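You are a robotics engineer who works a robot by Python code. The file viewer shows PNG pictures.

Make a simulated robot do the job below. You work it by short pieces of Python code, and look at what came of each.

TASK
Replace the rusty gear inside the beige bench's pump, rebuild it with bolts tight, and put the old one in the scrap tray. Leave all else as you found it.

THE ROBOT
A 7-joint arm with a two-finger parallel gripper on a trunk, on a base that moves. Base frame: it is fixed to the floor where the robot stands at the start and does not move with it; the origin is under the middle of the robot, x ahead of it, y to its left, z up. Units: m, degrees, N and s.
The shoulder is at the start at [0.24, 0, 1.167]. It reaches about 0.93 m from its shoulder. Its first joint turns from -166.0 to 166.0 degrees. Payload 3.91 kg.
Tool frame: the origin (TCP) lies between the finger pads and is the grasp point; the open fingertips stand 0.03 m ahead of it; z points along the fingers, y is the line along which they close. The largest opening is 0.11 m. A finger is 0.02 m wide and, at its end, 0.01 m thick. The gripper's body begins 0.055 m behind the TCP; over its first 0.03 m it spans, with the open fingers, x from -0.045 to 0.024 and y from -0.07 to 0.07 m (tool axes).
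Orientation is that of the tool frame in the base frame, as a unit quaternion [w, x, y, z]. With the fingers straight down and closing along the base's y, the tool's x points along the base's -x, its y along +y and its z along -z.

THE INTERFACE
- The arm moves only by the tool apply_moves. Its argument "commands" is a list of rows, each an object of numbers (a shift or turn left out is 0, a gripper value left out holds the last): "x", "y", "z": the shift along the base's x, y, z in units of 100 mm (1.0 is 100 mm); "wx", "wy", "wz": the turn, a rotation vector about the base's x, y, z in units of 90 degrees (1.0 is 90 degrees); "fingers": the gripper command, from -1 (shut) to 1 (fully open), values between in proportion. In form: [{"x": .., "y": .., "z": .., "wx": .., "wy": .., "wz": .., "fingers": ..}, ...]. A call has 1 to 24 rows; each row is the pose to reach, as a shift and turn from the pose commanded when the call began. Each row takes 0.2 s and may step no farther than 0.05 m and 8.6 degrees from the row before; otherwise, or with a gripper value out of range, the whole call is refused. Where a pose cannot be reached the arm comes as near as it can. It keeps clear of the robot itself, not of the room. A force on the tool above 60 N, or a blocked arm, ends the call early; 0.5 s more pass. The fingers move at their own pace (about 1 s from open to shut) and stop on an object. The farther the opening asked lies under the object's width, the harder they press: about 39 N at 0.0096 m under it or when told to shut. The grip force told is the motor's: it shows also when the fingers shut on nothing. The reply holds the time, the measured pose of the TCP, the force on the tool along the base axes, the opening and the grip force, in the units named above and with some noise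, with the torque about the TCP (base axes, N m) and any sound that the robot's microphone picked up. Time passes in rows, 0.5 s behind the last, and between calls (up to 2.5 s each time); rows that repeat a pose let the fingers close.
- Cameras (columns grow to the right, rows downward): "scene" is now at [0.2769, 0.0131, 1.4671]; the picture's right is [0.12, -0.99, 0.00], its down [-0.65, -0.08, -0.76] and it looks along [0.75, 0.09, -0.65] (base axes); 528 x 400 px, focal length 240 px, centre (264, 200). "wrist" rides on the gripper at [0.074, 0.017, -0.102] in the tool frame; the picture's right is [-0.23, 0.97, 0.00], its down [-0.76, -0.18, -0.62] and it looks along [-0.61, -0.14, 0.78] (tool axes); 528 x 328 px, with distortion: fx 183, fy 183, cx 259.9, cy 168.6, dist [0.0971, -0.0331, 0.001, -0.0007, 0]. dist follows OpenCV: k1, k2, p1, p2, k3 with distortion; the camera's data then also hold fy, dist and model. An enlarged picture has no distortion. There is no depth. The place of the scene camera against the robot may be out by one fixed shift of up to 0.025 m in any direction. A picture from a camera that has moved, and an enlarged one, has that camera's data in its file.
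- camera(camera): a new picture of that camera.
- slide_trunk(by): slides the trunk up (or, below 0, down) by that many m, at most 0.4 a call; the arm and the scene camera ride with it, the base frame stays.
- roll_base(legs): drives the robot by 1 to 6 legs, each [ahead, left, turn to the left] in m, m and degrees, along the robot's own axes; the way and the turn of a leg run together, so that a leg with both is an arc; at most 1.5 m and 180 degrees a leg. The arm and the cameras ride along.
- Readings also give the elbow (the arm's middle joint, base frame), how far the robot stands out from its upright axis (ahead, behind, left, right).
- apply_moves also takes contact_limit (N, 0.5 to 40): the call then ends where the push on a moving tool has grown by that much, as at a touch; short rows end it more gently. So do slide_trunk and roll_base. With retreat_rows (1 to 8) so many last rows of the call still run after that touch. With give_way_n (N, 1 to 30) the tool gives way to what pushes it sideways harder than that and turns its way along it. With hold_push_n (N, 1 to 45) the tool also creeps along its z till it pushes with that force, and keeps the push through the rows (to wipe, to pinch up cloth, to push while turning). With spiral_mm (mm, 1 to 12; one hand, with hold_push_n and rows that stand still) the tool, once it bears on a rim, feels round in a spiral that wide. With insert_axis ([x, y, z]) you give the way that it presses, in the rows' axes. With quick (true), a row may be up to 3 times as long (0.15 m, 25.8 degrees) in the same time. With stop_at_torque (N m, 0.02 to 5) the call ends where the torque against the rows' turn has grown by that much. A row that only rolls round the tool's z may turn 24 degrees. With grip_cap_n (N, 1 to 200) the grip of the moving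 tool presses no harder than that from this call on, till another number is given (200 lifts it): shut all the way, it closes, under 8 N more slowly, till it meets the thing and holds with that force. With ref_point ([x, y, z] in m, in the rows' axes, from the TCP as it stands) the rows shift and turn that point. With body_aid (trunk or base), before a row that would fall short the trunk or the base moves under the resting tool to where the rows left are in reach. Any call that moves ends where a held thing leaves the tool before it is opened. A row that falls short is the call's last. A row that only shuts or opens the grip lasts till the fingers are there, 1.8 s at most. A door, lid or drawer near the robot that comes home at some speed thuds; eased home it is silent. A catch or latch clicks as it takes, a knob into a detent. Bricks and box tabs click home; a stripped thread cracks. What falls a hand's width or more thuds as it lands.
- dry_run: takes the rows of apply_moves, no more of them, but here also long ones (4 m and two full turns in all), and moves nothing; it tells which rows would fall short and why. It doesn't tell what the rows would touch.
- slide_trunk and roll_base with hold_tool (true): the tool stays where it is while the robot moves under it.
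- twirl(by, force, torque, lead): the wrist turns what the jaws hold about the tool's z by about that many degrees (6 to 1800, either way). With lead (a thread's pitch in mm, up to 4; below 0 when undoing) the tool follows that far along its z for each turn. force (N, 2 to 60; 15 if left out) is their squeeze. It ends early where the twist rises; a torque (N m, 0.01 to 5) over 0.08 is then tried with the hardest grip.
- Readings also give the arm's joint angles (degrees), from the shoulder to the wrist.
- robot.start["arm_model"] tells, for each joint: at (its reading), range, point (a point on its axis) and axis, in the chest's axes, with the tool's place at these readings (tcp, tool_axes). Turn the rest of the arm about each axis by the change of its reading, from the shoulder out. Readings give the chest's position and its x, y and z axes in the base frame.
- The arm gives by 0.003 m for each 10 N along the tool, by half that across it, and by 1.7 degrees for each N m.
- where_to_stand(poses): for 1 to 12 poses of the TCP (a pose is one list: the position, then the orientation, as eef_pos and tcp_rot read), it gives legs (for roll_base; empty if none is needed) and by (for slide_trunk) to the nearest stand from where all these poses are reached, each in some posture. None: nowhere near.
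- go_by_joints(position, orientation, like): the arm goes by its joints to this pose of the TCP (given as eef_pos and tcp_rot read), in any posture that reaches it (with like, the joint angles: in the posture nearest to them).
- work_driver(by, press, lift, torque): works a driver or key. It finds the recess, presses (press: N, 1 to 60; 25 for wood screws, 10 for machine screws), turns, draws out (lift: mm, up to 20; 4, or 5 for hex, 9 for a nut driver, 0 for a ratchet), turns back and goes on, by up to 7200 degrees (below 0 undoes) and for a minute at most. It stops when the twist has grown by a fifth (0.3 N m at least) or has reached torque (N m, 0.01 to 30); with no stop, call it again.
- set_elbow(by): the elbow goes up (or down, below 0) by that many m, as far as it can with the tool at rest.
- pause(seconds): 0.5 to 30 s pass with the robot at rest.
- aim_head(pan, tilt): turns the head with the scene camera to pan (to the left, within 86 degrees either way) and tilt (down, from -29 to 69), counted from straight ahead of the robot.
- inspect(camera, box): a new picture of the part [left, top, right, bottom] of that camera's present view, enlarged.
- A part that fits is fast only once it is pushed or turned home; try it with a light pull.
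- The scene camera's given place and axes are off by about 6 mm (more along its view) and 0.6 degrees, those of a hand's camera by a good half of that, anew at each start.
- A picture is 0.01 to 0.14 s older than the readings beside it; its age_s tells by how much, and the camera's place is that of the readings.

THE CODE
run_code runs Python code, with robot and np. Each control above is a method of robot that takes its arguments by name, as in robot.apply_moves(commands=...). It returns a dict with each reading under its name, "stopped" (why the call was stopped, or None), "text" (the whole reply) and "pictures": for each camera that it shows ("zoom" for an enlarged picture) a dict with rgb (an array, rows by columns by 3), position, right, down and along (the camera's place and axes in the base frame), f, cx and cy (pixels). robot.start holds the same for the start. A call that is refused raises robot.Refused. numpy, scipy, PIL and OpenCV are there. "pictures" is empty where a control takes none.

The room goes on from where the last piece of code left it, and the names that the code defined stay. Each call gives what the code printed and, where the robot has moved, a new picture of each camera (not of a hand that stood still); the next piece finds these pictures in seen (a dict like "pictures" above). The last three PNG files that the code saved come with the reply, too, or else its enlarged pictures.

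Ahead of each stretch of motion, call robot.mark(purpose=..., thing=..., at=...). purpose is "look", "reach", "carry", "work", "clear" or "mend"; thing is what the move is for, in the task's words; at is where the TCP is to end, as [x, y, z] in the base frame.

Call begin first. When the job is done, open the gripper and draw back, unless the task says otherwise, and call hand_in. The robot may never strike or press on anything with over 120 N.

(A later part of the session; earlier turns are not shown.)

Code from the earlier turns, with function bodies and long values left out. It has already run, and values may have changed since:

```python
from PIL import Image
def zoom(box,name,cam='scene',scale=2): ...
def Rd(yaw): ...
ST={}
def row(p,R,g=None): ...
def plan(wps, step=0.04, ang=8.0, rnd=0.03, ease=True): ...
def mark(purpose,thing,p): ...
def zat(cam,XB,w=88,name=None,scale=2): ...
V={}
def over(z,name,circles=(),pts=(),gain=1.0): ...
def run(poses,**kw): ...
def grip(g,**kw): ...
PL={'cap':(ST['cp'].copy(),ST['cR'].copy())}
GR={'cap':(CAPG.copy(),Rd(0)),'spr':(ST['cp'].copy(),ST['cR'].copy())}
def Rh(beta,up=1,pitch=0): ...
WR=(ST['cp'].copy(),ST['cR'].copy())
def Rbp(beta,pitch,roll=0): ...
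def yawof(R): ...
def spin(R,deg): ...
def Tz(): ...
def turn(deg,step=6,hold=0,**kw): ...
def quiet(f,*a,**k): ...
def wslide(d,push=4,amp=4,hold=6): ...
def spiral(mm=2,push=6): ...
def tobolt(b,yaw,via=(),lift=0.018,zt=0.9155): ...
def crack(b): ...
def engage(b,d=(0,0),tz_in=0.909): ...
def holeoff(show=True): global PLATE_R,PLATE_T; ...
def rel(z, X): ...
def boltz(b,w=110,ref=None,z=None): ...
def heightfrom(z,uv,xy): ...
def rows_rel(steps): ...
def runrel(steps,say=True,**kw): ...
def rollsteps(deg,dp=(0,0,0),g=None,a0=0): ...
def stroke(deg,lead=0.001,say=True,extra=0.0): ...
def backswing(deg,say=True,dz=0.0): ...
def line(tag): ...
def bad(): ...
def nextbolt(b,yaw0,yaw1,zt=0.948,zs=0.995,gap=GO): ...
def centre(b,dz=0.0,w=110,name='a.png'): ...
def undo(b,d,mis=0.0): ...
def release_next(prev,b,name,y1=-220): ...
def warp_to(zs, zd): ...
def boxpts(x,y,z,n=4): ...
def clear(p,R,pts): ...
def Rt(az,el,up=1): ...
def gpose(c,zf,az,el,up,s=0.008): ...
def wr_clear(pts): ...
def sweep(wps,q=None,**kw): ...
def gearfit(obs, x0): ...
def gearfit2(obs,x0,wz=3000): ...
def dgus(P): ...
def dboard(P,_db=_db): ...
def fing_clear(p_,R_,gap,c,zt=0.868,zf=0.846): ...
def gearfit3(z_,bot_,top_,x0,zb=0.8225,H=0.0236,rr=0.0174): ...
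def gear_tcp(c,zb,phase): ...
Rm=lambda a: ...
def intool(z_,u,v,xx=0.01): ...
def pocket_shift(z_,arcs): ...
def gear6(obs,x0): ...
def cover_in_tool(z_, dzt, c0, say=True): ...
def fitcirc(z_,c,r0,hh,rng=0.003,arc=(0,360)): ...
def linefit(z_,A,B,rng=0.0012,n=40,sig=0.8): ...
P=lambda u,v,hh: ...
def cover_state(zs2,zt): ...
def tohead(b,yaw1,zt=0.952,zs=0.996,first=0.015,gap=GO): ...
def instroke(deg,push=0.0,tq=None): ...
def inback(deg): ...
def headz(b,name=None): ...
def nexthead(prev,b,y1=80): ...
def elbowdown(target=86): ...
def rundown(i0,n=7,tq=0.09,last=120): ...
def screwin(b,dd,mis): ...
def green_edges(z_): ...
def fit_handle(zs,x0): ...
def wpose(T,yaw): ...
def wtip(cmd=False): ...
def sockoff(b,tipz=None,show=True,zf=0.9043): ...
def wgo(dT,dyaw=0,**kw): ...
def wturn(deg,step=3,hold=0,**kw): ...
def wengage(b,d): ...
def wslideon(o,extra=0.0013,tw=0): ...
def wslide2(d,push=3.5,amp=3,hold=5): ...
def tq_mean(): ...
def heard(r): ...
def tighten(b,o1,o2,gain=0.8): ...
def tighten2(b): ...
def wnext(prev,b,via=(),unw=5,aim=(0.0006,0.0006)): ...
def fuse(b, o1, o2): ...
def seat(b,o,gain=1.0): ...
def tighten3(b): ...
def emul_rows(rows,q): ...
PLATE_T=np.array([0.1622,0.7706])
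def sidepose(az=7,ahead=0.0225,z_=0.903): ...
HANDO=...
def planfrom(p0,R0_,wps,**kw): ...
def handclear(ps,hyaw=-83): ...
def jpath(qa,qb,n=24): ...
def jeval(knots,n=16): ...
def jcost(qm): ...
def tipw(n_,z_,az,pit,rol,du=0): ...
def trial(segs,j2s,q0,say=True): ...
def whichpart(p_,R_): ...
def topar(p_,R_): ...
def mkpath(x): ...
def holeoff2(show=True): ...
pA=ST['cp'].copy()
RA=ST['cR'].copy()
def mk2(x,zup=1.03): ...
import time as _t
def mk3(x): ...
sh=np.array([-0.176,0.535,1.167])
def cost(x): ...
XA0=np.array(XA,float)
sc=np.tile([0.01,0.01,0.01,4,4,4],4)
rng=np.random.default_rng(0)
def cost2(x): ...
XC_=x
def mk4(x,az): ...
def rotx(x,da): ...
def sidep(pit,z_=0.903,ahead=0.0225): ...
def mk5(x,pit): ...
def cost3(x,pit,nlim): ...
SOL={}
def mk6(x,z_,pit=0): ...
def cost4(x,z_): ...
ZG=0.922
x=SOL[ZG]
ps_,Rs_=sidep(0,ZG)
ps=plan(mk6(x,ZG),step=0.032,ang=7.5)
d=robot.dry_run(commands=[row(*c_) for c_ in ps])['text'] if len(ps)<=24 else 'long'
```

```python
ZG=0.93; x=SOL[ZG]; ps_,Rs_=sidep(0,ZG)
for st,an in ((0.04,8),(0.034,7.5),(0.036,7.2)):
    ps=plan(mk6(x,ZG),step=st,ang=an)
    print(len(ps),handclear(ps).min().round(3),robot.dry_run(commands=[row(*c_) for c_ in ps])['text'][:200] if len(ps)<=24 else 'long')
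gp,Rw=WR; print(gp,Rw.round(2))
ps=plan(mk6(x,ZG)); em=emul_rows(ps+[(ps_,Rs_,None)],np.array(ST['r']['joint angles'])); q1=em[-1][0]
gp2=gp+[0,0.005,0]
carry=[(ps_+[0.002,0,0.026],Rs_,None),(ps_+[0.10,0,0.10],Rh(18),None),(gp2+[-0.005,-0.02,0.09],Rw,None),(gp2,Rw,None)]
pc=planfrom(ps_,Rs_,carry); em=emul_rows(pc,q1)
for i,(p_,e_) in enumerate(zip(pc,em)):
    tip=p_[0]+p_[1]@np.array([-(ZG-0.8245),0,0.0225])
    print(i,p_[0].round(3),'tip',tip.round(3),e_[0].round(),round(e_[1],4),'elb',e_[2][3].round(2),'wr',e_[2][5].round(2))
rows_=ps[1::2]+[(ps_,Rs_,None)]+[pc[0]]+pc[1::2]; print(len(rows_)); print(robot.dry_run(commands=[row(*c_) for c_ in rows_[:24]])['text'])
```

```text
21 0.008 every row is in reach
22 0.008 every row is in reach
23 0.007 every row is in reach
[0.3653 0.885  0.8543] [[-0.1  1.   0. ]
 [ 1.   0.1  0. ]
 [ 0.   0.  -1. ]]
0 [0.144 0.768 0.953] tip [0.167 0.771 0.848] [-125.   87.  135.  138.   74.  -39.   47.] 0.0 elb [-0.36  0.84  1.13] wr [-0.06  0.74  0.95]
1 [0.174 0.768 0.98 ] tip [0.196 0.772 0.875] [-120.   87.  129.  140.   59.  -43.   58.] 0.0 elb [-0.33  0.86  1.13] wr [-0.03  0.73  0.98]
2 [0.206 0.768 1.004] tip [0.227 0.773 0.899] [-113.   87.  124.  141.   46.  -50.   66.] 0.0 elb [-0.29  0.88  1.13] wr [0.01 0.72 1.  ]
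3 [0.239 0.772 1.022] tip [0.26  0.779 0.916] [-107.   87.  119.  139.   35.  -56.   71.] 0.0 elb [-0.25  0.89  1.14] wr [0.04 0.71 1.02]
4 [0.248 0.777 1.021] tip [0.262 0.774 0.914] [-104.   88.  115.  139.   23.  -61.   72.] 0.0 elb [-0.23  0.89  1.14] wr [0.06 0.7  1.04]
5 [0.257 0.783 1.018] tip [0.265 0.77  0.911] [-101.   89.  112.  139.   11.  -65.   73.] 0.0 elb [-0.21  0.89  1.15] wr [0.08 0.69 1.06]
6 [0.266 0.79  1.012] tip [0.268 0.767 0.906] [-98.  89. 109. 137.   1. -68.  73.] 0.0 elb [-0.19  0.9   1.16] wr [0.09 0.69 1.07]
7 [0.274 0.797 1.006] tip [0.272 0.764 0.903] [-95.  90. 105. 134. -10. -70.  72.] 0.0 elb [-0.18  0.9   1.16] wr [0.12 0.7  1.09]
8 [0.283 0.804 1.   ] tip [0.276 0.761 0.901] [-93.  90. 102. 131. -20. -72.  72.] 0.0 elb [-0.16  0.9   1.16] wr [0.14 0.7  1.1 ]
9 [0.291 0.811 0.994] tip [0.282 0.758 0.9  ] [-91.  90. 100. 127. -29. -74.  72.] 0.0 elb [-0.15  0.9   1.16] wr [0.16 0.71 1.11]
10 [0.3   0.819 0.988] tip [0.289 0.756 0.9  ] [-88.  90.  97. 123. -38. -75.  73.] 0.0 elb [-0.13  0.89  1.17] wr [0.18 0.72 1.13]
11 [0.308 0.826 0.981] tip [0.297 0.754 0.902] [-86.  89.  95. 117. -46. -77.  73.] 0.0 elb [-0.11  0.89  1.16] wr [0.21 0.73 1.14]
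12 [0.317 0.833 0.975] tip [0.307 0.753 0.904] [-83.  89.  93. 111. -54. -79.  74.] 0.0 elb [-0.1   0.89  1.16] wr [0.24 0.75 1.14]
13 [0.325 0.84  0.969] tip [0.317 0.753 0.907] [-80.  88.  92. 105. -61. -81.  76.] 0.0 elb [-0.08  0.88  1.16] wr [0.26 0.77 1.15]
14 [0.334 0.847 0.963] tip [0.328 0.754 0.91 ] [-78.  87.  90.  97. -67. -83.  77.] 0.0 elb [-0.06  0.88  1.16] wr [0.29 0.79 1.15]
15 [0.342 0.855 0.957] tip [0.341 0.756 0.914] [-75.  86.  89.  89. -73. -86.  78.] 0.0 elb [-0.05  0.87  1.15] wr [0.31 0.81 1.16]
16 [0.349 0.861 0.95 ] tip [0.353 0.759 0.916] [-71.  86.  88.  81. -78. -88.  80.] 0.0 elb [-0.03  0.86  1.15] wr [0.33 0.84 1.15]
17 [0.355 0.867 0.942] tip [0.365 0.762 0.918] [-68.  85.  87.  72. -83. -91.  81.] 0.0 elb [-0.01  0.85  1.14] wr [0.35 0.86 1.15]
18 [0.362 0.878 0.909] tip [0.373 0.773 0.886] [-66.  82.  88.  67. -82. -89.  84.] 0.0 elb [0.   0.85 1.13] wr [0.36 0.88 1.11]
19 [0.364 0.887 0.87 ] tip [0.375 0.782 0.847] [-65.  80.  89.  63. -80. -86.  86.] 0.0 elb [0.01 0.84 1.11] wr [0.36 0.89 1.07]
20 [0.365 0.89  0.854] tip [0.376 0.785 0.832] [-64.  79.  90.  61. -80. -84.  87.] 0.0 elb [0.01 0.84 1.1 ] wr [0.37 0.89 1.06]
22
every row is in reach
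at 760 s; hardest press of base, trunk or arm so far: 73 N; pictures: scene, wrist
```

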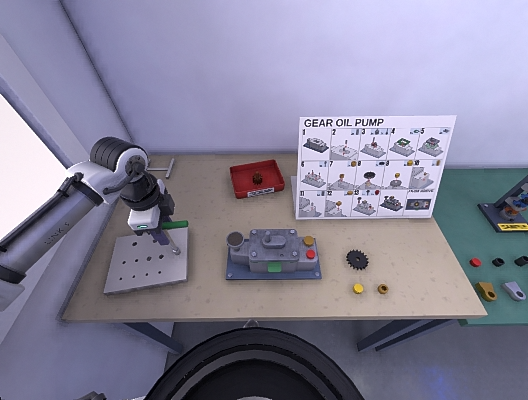

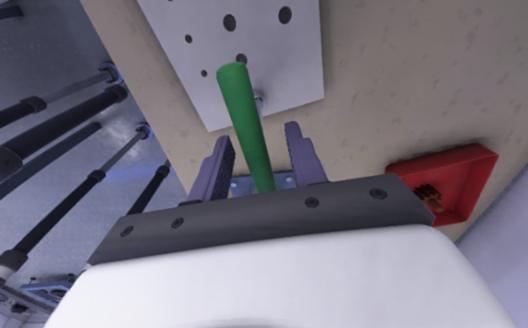

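```python
ps=plan(mk6(x,ZG),step=0.034,ang=7.5)
print('umax',max(((p_+HANDO[:,:3]@R_.T)[:,1]+HANDO[:,3]).max() for p_,R_,_ in ps))
mark('reach','wrench',ps_); r=run(ps); heard(r)
z1=zat('scene',np.r_[PLATE_T,0.91],130,'a.png',2); z2=zat('wrist',np.r_[PLATE_T,0.92],260,'b.png',2)
```

```text
umax 0.9694462480858538
   track err mm [-0.8  1.9 -0.6] deg [ 0.07  0.16 -0.11]
t 765.0 p [0.1222 0.7677 0.9294] cp [0.123  0.7658 0.93  ] yaw -173.1 z [ 0.993  0.12  -0.003] F [ 0.4 -0.1  0.4] T [-0.02 -0.01 -0.02] gap 0.0446 0.0
   q [-114.2, 96.3, 146.0, 136.9, 78.1, -55.8, 39.2] elbow [-0.307  0.872  1.181] trunk [-0.685, -0.003]
at 765 s; hardest press of base, trunk or arm so far: 73 N; pictures: scene, wrist, a.png, b.png
```

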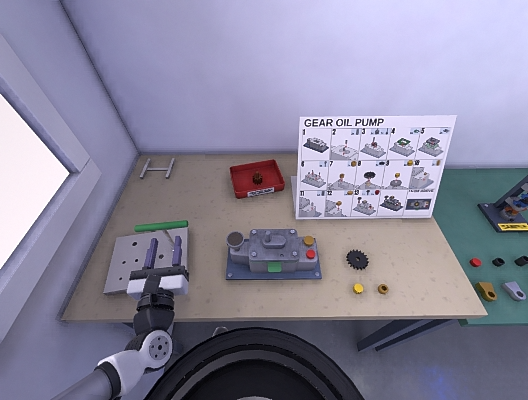

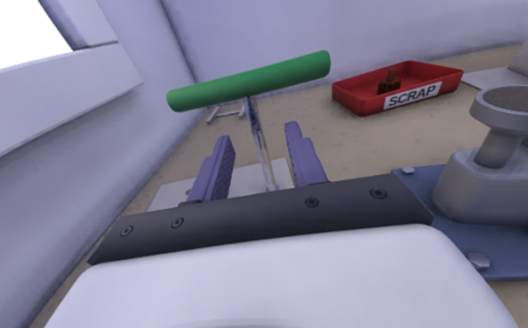

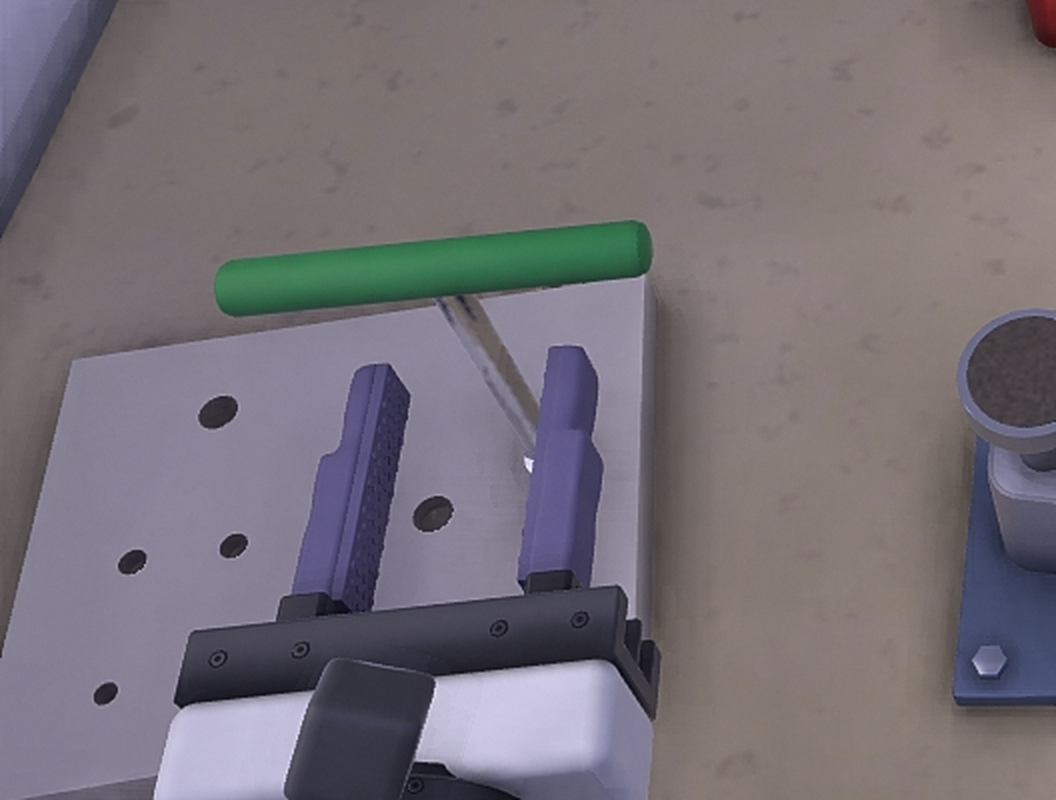

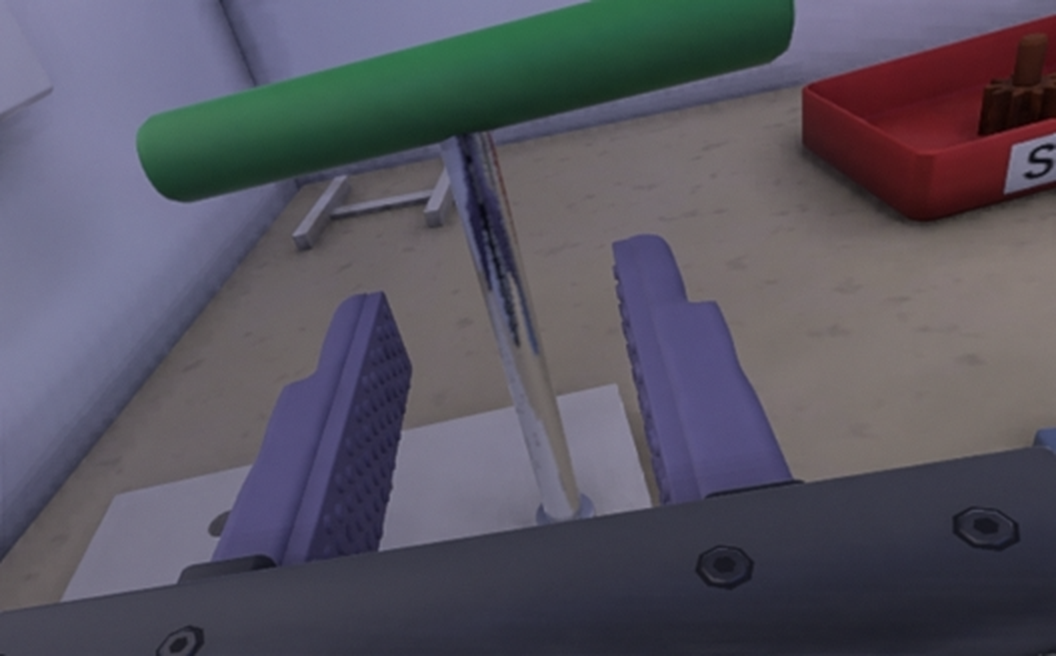

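```python
cs=[(np.r_[PLATE_T,zz],0.004) for zz in (0.87,0.9,0.93,0.955)]
over(z1,'a.png',circles=[(c+[0.001,0.001,0],r_) for c,r_ in cs]); over(z2,'b.png',circles=cs)
```

```text
at 765 s; hardest press of base, trunk or arm so far: 73 N; pictures: a.png, b.png
```

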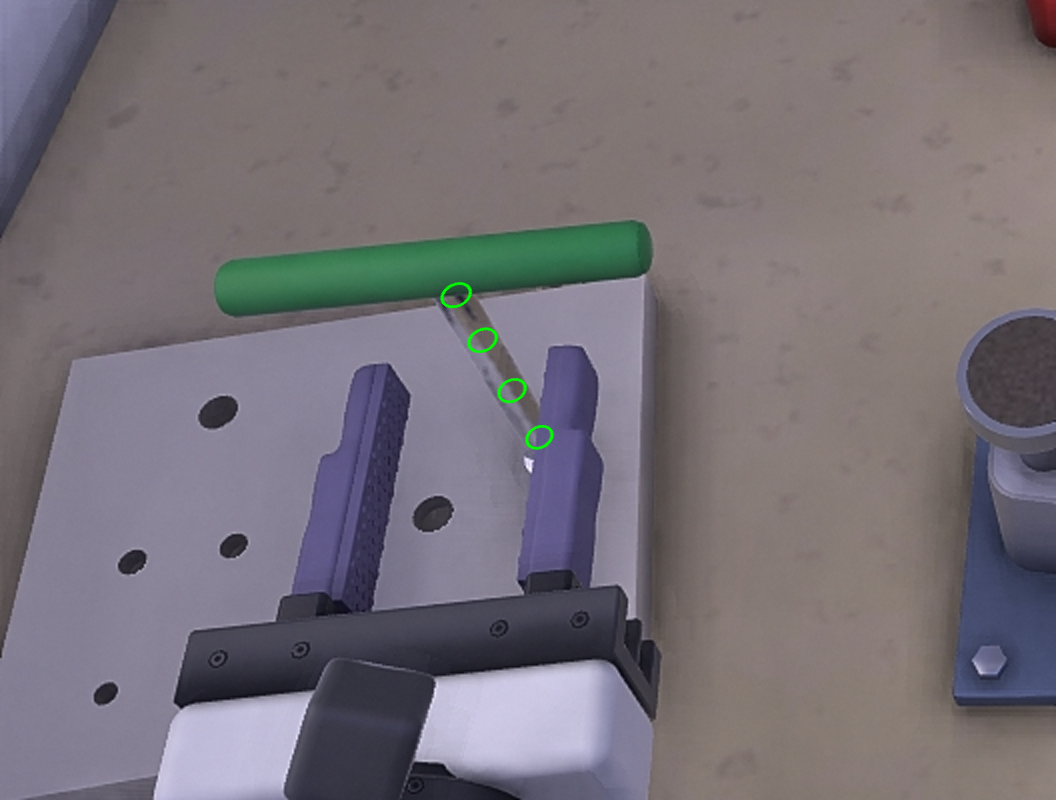

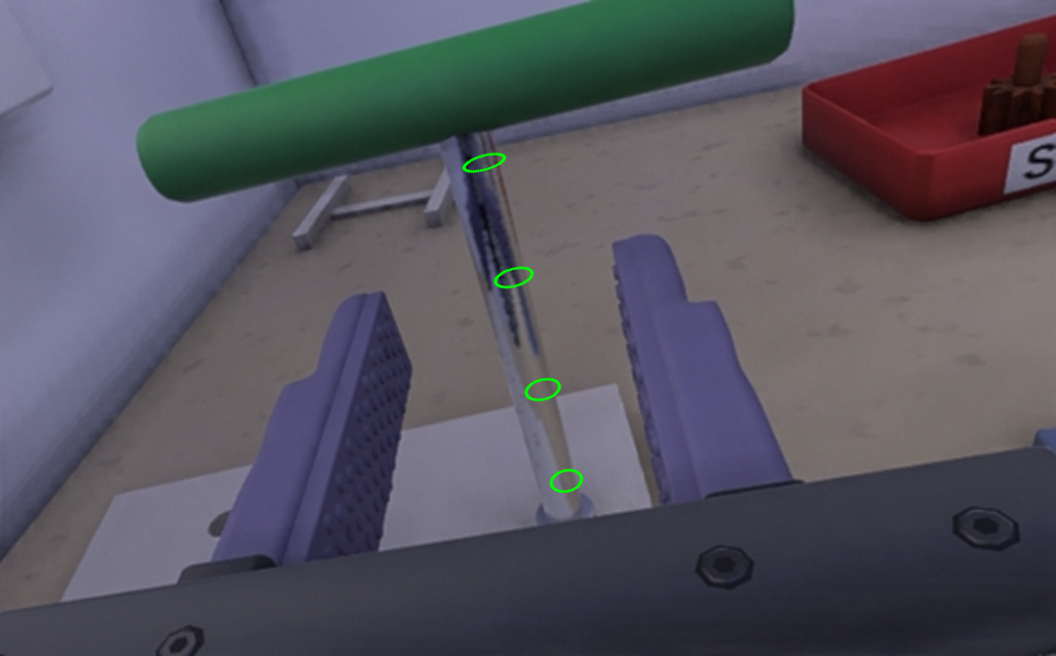

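```python
p1=ST['cp']+Rs_[:,2]*0.0178
r=run([(ST['cp']+Rs_[:,2]*0.010,Rs_,0.035),(p1,Rs_,0.025),(p1,Rs_,0.0)],grip_cap_n=200); heard(r)
z1=zat('scene',np.r_[PLATE_T,0.91],130,'a.png',2); z2=zat('wrist',np.r_[PLATE_T,0.92],260,'b.png',2)
```

```text
track err mm [-0.7  0.8 -1.8] deg [ 0.18  0.09 -0.28]
t 766.5 p [0.14   0.7688 0.9282] cp [0.1407 0.768  0.93  ] yaw -173.3 z [ 0.993  0.117 -0.001] F [ 0.6 -0.6  0.3] T [-0.    0.01  0.01] gap 0.0095 38.8
   q [-115.3, 92.7, 142.3, 135.4, 76.3, -51.4, 41.5] elbow [-0.31   0.872  1.158] trunk [-0.685, -0.003]
at 767 s; hardest press of base, trunk or arm so far: 73 N; pictures: scene, wrist, a.png, b.png
```

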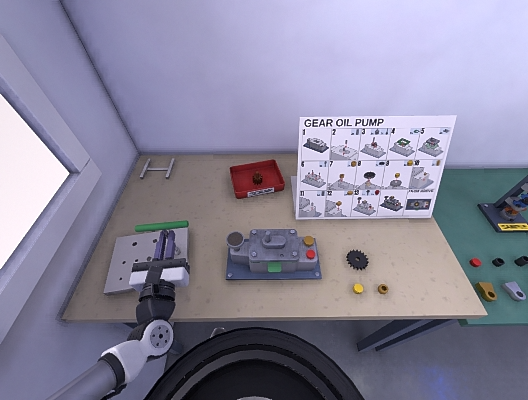

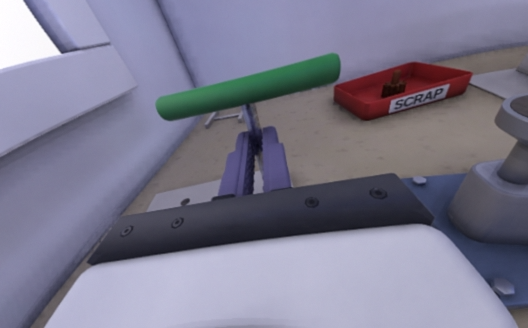

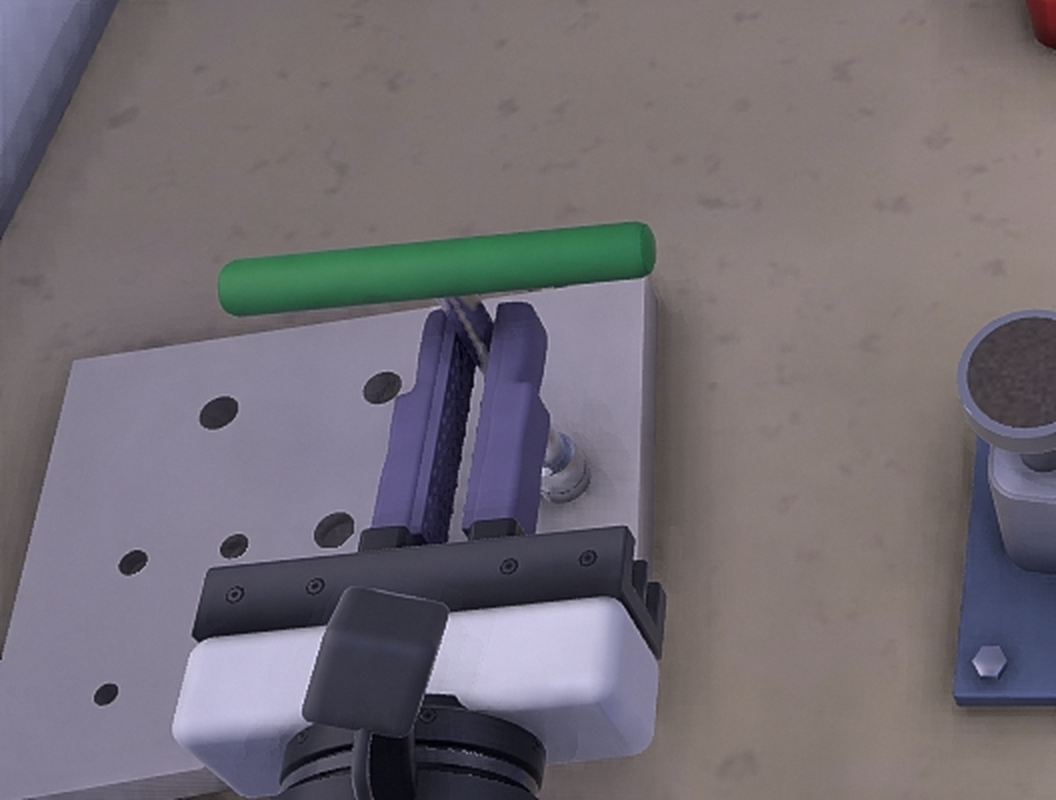

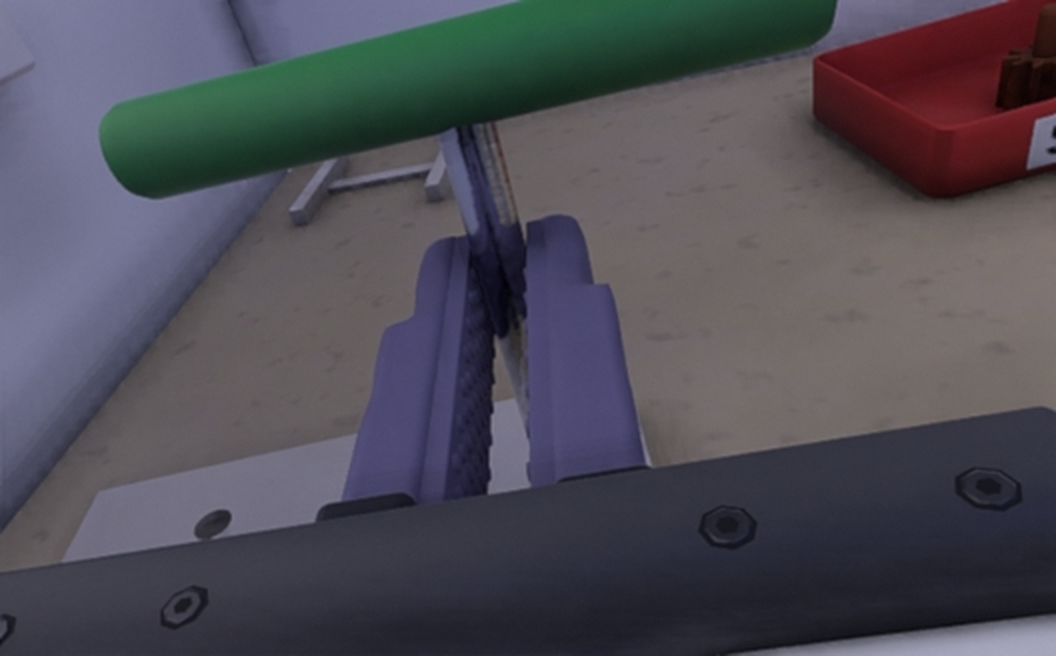

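```python
p0=ST['cp'].copy(); gp2=gp+[-0.0005,0.004,0]
lift=[(p0+[0,0,0.008],Rs_,None),(p0+[0,0,0.024],Rs_,None)]
carry=[(p0+[0.012,0,0.038],Rs_,None),(p0+[0.11,0.005,0.085],Rh(18),None),(gp2+[-0.005,-0.02,0.085],Rw,None),(gp2+[0,0,0.014],Rw,None)]
pc=lift+planfrom(lift[-1][0],Rs_,carry,rnd=0.03)
print(len(pc)); d=robot.dry_run(commands=[row(*c_) for c_ in pc])['text']; print(d)
em=emul_rows(pc,np.array(ST['r']['joint angles'])); print(np.array([e[0] for e in em]).round()[::3])
tips=np.array([p_+R_@np.array([-0.104,0,0.0225]) for p_,R_,_ in pc]); print(tips[:,2].round(3))
if d.startswith('every') and len(pc)<=24:
    mark('carry','wrench',gp2); r=run(pc); heard(r)
    z1=zat('scene',gp2+[0,-0.02,-0.02],130,'a.png',2)
```

```text
23
every row is in reach
[[-115.   94.  142.  136.   75.  -51.   41.]
 [-108.   97.  132.  139.   55.  -56.   51.]
 [ -97.   96.  120.  137.   22.  -65.   61.]
 [ -91.   98.  111.  132.  -10.  -68.   61.]
 [ -85.   99.  105.  121.  -40.  -68.   64.]
 [ -79.   98.  101.  105.  -66.  -71.   70.]
 [ -72.   94.   98.   83.  -86.  -79.   78.]
 [ -65.   87.   99.   64.  -91.  -80.   85.]]
[0.834 0.85  0.865 0.883 0.899 0.904 0.901 0.898 0.894 0.892 0.891 0.89  0.891 0.893 0.896 0.899 0.902 0.906 0.91  0.912 0.897 0.86  0.846]
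   track err mm [-0.7  0.8 -2.1] deg [ 0.15 -0.4  -0.21]
t 771.5 p [0.3641 0.8899 0.8662] cp [0.3648 0.889  0.8683] yaw -84.5 z [ 0.007  0.004 -1.   ] F [ 0.5  0.2 -1.4] T [-0.04  0.    0.03] gap 0.0095 39.1
   q [-64.6, 84.3, 97.4, 62.5, -88.1, -80.4, 85.9] elbow [0.01  0.844 1.132] trunk [-0.685, -0.003]
at 772 s; hardest press of base, trunk or arm so far: 73 N; pictures: scene, wrist, a.png
```

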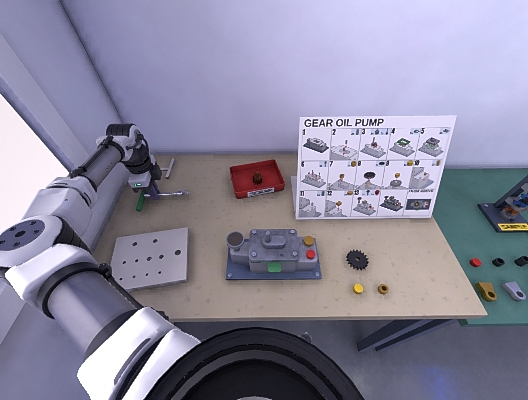

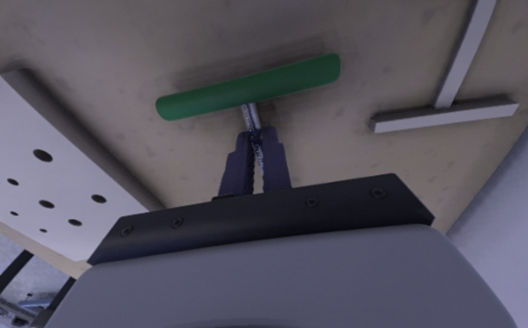

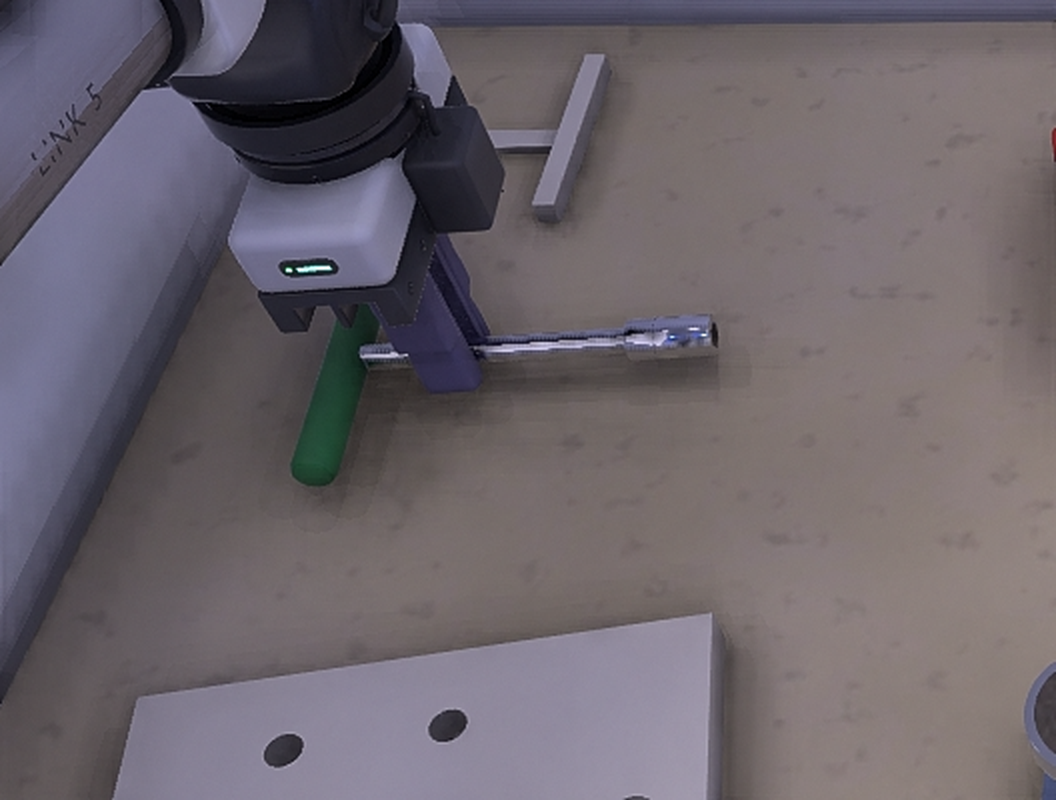

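```python
p0=ST['cp'].copy()
r=run([(p0+[0,0,-dz],Rw,None) for dz in (0.005,0.009,0.012,0.014,0.016,0.018)],contact_limit=3)
```

```text
t 773.7 p [0.3646 0.8888 0.8505] cp [0.3648 0.889  0.8505] yaw -84.5 z [-0.003  0.002 -1.   ] F [ 0.7 -0.9 -1.1] T [-0.03 -0.03  0.  ] gap 0.0095 38.9
   q [-63.7, 83.7, 98.9, 61.0, -88.5, -79.3, 86.4] elbow [0.011 0.841 1.122] trunk [-0.684, -0.001]
   >> stopped in row 6: the force on the tool changed by as much as was asked; the commanded pose now lies on the row's line, as far along as the tool got
at 774 s; hardest press of base, trunk or arm so far: 73 N; pictures: scene, wrist
```

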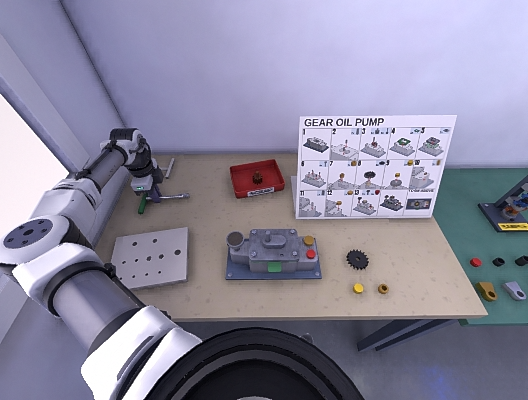

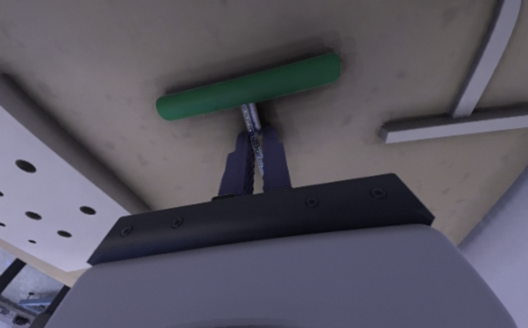

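```python
print(list(V.keys())); print(PL); print(GR)
z=zoom([296,112,440,222],'a.png','scene')
ims=[Image.fromarray(V[k]['rgb']).resize((528,328)) for k in ('spc_on','spc_up','spc_set','spr_on','spr_up','spr_set')]
W_=Image.new('RGB',(528*3,328*2))
for i,im in enumerate(ims): W_.paste(im,(528*(i%3),328*(i//3)))
W_.save('b.png')
z1=zat('scene',[0.10,0.27,0.83],88,'c.png',2)
```

```text
['s_plate', 's_pump', 's_wr', 's_fing0', 'w0_plate', 'w0_pump', 'w0_f1', 'w0_f2', 'w1_pump', 's_fing1', 's_H', 'w2_a', 'w2_b', 'w2_c', 'w3_f', 'w4_a', 'cap_set', 'w5_a', 'spr_on', 'spr_up', 'spr_set', 'w6_a', 'spc_on', 'spc_up', 'spc_set', 'w7_a', 's7', 'w8', 's8', 's9', 'w9', 's10', 'w10', 's11', 's11b', 's12', 'w12', 's13', 's13b', 'w13', 's14', 's14b', 's15', 's15b', 's16', 's17', 'w17', 's18', 'w19', 's19', 'w20', 's20', 's21', 'w21', 's22', 's23', 'w23', 'w30', 's30', 'w31', 'w32', 'w33', 'w34', 'w35', 'w36', 'w40', 'cov_pre', 'cov_on', 'cov_up1', 'cov_up2', 'cov_up3', 'cov_hov', 'open_scene', 'cov_set', 'ng1', 'ng1w', 'open2', 'cov_rel', 'old_hov', 'old_on', 'old_up', 'tray_hov', 'pocket_s', 'ng2w', 'ng2', 'ng3', 'ng3w', 'ng3b', 'ng4', 'ng5', 'ng6', 'ng7', 'ins_w', 'ins_s', 'ins_w2', 'ins_s2', 'ins_w3', 'ins_s3', 'ins_s4', 'cov_hov2', 'newin', 'cov_hov3', 'cov_on2', 'cov_up4', 'cov_h5', 'cov_h5b', 'cov_h5s', 'cov_d1', 'cov_d1s', 'cov_d2', 'cov_d2s', 'cov_d3', 'cov_d3s', 'cov_d4', 'fr1', 'fr1b', 'fr2', 'fr5', 'wr_s', 'wr_hov', 'wr_s2', 'wr_up', 'wr_upw', 'plate_now']
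{'cap': (array([0.07  , 0.2992, 0.8537]), array([[-1.    , -0.0009,  0.    ],
       [-0.0009,  1.    ,  0.    ],
       [ 0.    ,  0.    , -1.    ]])), 'spr': (array([0.1501, 0.28  , 0.8533]), array([[-0.9815, -0.1913, -0.0001],
       [-0.1913,  0.9815, -0.0007],
       [ 0.0002, -0.0006, -1.    ]])), 'spc': (array([0.07  , 0.2351, 0.8523]), array([[-1.    ,  0.0009,  0.0003],
       [ 0.0009,  1.    , -0.0001],
       [-0.0003, -0.0001, -1.    ]])), 'cov': (array([0.3053, 0.5766, 0.8666]), array([[-0.0256,  0.9997, -0.0014],
       [ 0.9997,  0.0256,  0.0054],
       [ 0.0055, -0.0013, -1.    ]])), 'old': (array([0.4455, 0.5611, 0.8857]), array([[-0.0128,  0.9999, -0.0007],
       [ 0.9999,  0.0128, -0.0008],
       [-0.0008, -0.0007, -1.    ]]))}
{'cap': (array([0.1538, 0.5252, 0.98  ]), array([[-1.,  0.,  0.],
       [ 0.,  1.,  0.],
       [ 0.,  0., -1.]])), 'spr': (array([0.1531, 0.5255, 0.9696]), array([[-0.9818, -0.1898, -0.0005],
       [-0.1898,  0.9818,  0.0014],
       [ 0.0002,  0.0015, -1.    ]])), 'spc': (array([0.1531, 0.5249, 0.9545]), array([[-1.    ,  0.0013,  0.    ],
       [ 0.0013,  1.    , -0.0007],
       [-0.    , -0.0007, -1.    ]])), 'cov': (array([0.1533, 0.5103, 0.9361]), array([[-0.016 ,  0.9999,  0.0008],
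       [ 0.9999,  0.016 , -0.0007],
       [-0.0007,  0.0008, -1.    ]])), 'old': (array([0.1529, 0.4963, 0.9246]), array([[-0.0124,  0.9999, -0.0023],
       [ 0.9999,  0.0124, -0.0013],
       [-0.0012, -0.0023, -1.    ]])), 'new': (array([0.5319, 0.4052, 0.8802]), array([[-0.1973,  0.9741,  0.1104],
       [ 0.8624,  0.226 , -0.4529],
       [-0.4662,  0.0058, -0.8847]]))}
at 774 s; hardest press of base, trunk or arm so far: 73 N; pictures: a.png, b.png, c.png
```

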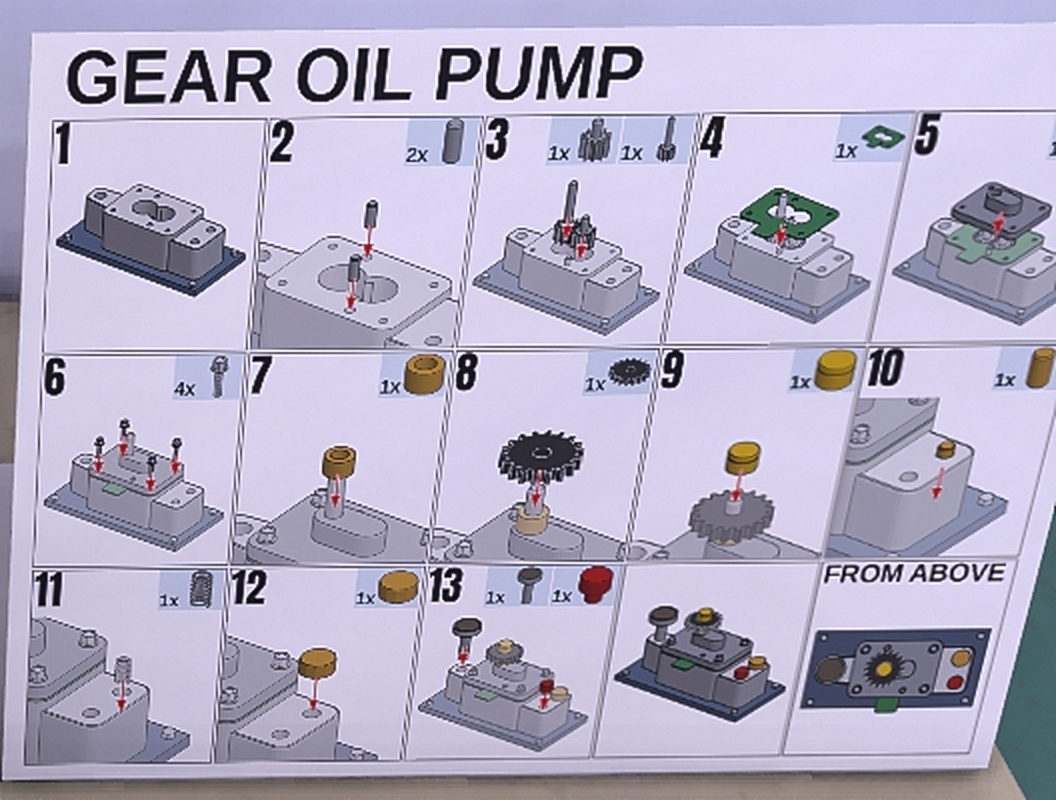

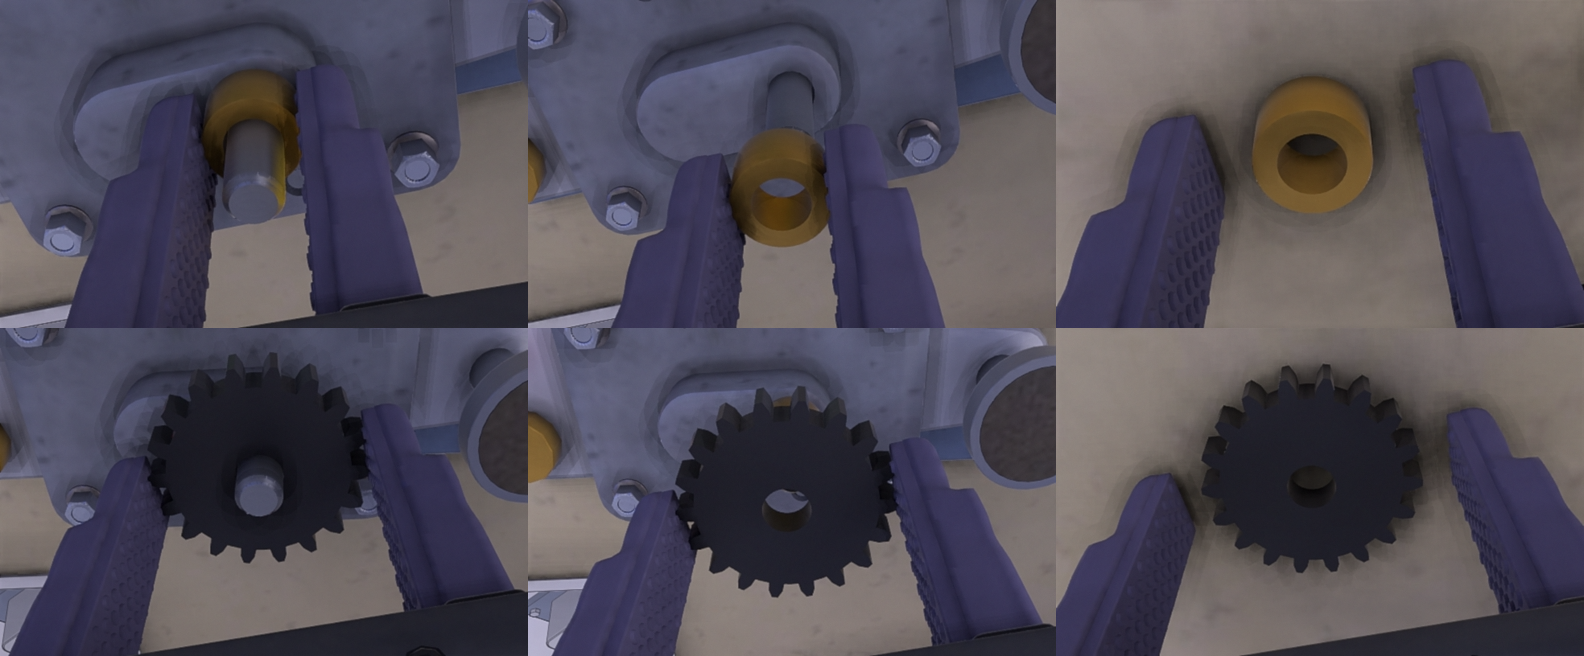

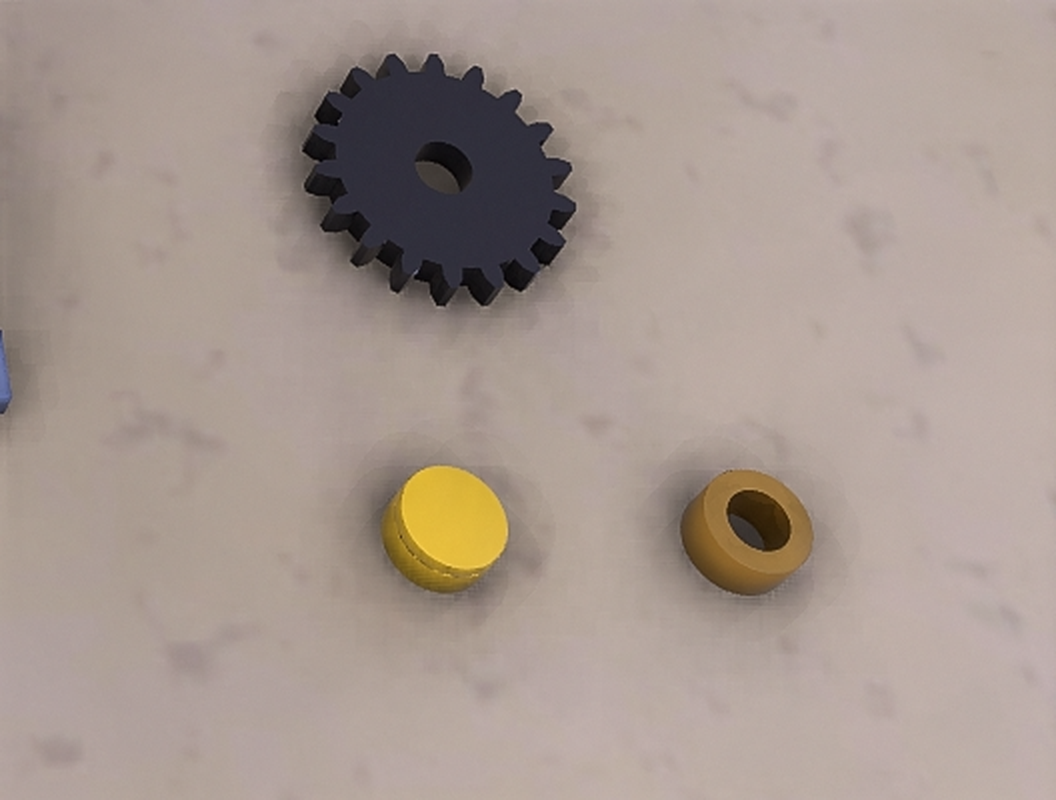

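```python
pS,RS=PL['spc']; RS=Rd(0)
p0=ST['cp'].copy()
wps=[(p0+[0,0,0.03],Rw,0.036),(p0+[-0.06,-0.08,0.13],Rd(-70),None),(np.array([0.185,0.56,1.03]),Rd(-35),None),(np.array([0.12,0.36,1.0]),Rd(-8),None),(pS+[0,0.004,0.065],RS,None),(pS+[0,0,0.025],RS,None)]
ps=plan(wps,step=0.048,rnd=0.06); em=emul_rows(ps,np.array(ST['r']['joint angles']))
for i,(p_,e_) in enumerate(zip(ps,em)):
    print(i,p_[0].round(3),e_[0].round(),round(e_[1],4),'elb',e_[2][3].round(2),'wr',e_[2][5].round(2))
print(robot.dry_run(commands=[row(*c_) for c_ in ps[:24]])['text'])
```

```text
0 [0.362 0.886 0.878] [-65.  86.  98.  64. -90. -81.  85.] 0.0 elb [0.01 0.85 1.14] wr [0.36 0.89 1.08]
1 [0.345 0.862 0.914] [-69.  89.  96.  74. -91. -83.  74.] 0.0 elb [-0.01  0.86  1.16] wr [0.34 0.86 1.12]
2 [0.325 0.835 0.947] [-73.  92.  95.  84. -92. -86.  64.] 0.0 elb [-0.03  0.87  1.18] wr [0.32 0.84 1.15]
3 [0.304 0.803 0.973] [-75.  94.  93.  92. -94. -87.  53.] 0.0 elb [-0.05  0.87  1.19] wr [0.3  0.8  1.18]
4 [0.283 0.764 0.989] [-77.  96.  91. 101. -95. -88.  40.] 0.0 elb [-0.06  0.88  1.21] wr [0.28 0.76 1.19]
5 [0.263 0.722 0.998] [-77.  97.  90. 108. -97. -88.  27.] 0.0 elb [-0.06  0.88  1.21] wr [0.26 0.72 1.2 ]
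6 [0.243 0.68  1.006] [-77.  98.  89. 115. -98. -87.  14.] 0.0 elb [-0.06  0.87  1.22] wr [0.24 0.68 1.21]
7 [0.223 0.639 1.014] [ -76.  100.   88.  121. -100.  -87.    1.] 0.0 elb [-0.05  0.87  1.23] wr [0.22 0.64 1.22]
8 [0.203 0.597 1.022] [ -73.  101.   86.  126. -101.  -86.  -13.] 0.0 elb [-0.04  0.86  1.24] wr [0.2  0.6  1.23]
9 [0.185 0.554 1.025] [ -69.  103.   85.  130. -103.  -85.  -27.] 0.0 elb [-0.02  0.85  1.25] wr [0.18 0.55 1.23]
10 [0.169 0.509 1.022] [ -64.  104.   86.  133. -103.  -83.  -41.] 0.0 elb [0.01 0.83 1.26] wr [0.17 0.51 1.23]
11 [0.154 0.465 1.016] [ -57.  105.   87.  135. -103.  -81.  -55.] 0.0 elb [0.04 0.81 1.27] wr [0.15 0.47 1.22]
12 [0.14  0.421 1.009] [ -49.  107.   89.  135. -103.  -79.  -69.] 0.0 elb [0.08 0.77 1.27] wr [0.14 0.42 1.21]
13 [0.125 0.377 0.999] [ -40.  107.   91.  135. -102.  -77.  -83.] 0.0 elb [0.11 0.73 1.28] wr [0.13 0.38 1.2 ]
14 [0.11  0.336 0.982] [ -32.  107.   94.  134. -100.  -75.  -93.] 0.0 elb [0.14 0.69 1.27] wr [0.11 0.34 1.19]
15 [0.095 0.299 0.958] [ -23.  106.   99.  132.  -96.  -73. -102.] 0.0 elb [0.16 0.64 1.26] wr [0.09 0.3  1.16]
16 [0.08  0.263 0.932] [ -15.  104.  102.  129.  -93.  -72. -110.] 0.0 elb [0.17 0.59 1.25] wr [0.08 0.26 1.14]
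17 [0.07  0.237 0.896] [  -9.  100.  107.  125.  -89.  -70. -115.] 0.0 elb [0.18 0.56 1.22] wr [0.07 0.24 1.1 ]
18 [0.07  0.235 0.877] [  -8.   99.  110.  124.  -86.  -69. -115.] 0.0 elb [0.18 0.55 1.21] wr [0.07 0.24 1.08]
every row is in reach
at 774 s; hardest press of base, trunk or arm so far: 73 N; pictures: scene, wrist
```

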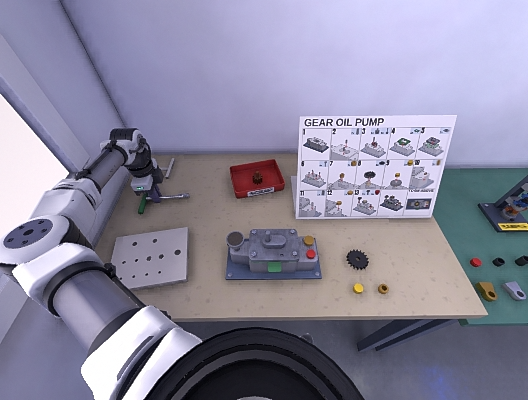

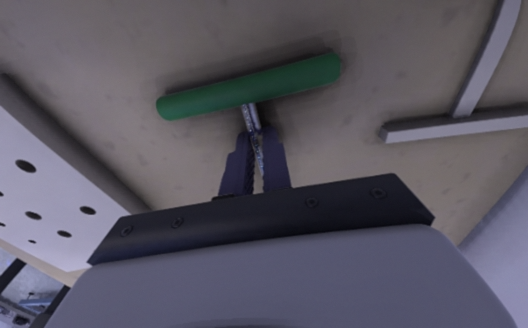

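```python
mark('clear','wrench',p0+[0,0,0.03])
r=run([(p0+[0,0,0.001],Rw,0.034)])
p0=ST['cp'].copy()
wps=[(p0+[0,0,0.025],Rw,0.038),(p0+[-0.06,-0.08,0.105],Rd(-70),None),(np.array([0.20,0.56,1.004]),Rd(-35),None),(np.array([0.125,0.36,0.98]),Rd(-8),None),(pS+[0,0.004,0.06],RS,None),(pS+[0,0,0.022],RS,None)]
ps=plan(wps,step=0.045,rnd=0.05); em=emul_rows(ps,np.array(ST['r']['joint angles'])); print(len(ps),'j2max',max(e[0][1] for e in em))
print(min(np.hypot(np.linalg.norm(p_[:2]-[0.153,0.5255]),0) for p_,_,_ in ps),[round(p_[2]-0.03,3) for p_,_,_ in ps if 0.40<p_[1]<0.65])
mark('reach','spacer',pS); r=run(ps); heard(r)
V['spc_h']=zat('wrist',[0.07,0.2351,0.835],150,'a.png',2); z1=zat('scene',[0.36,0.88,0.83],110,'b.png',2)
```

```text
track err mm [-0.6  0.4  1.9] deg [ 0.12  0.16 -0.13]
t 775.1 p [0.3642 0.8895 0.8534] cp [0.3648 0.889  0.8515] yaw -84.4 z [-0.003  0.003 -1.   ] F [ 0.1  0.3 -0.1] T [-0.04 -0.04 -0.02] gap 0.0346 0.1
   q [-63.8, 83.9, 98.7, 61.2, -88.6, -79.5, 86.4] elbow [0.011 0.838 1.126] trunk [-0.684, -0.001]
20 j2max 101.38890597138118
0.034947407230283174 [np.float64(0.958), np.float64(0.965), np.float64(0.97), np.float64(0.97), np.float64(0.965), np.float64(0.96), np.float64(0.956)]
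   track err mm [-0.3  0.1  4. ] deg [ 0.04 -0.13 -0.32]
t 779.5 p [0.0698 0.2352 0.8783] cp [0.07   0.2351 0.8743] yaw -0.3 z [ 0.002  0.001 -1.   ] F [ 0.3 -0.7  0.9] T [ 0.02 -0.01 -0.01] gap 0.0386 0.0
   q [-9.7, 93.9, 106.1, 124.3, -84.0, -74.6, -114.7] elbow [0.184 0.563 1.181] trunk [-0.684, -0.001]
at 780 s; hardest press of base, trunk or arm so far: 73 N; pictures: scene, wrist, a.png, b.png
```

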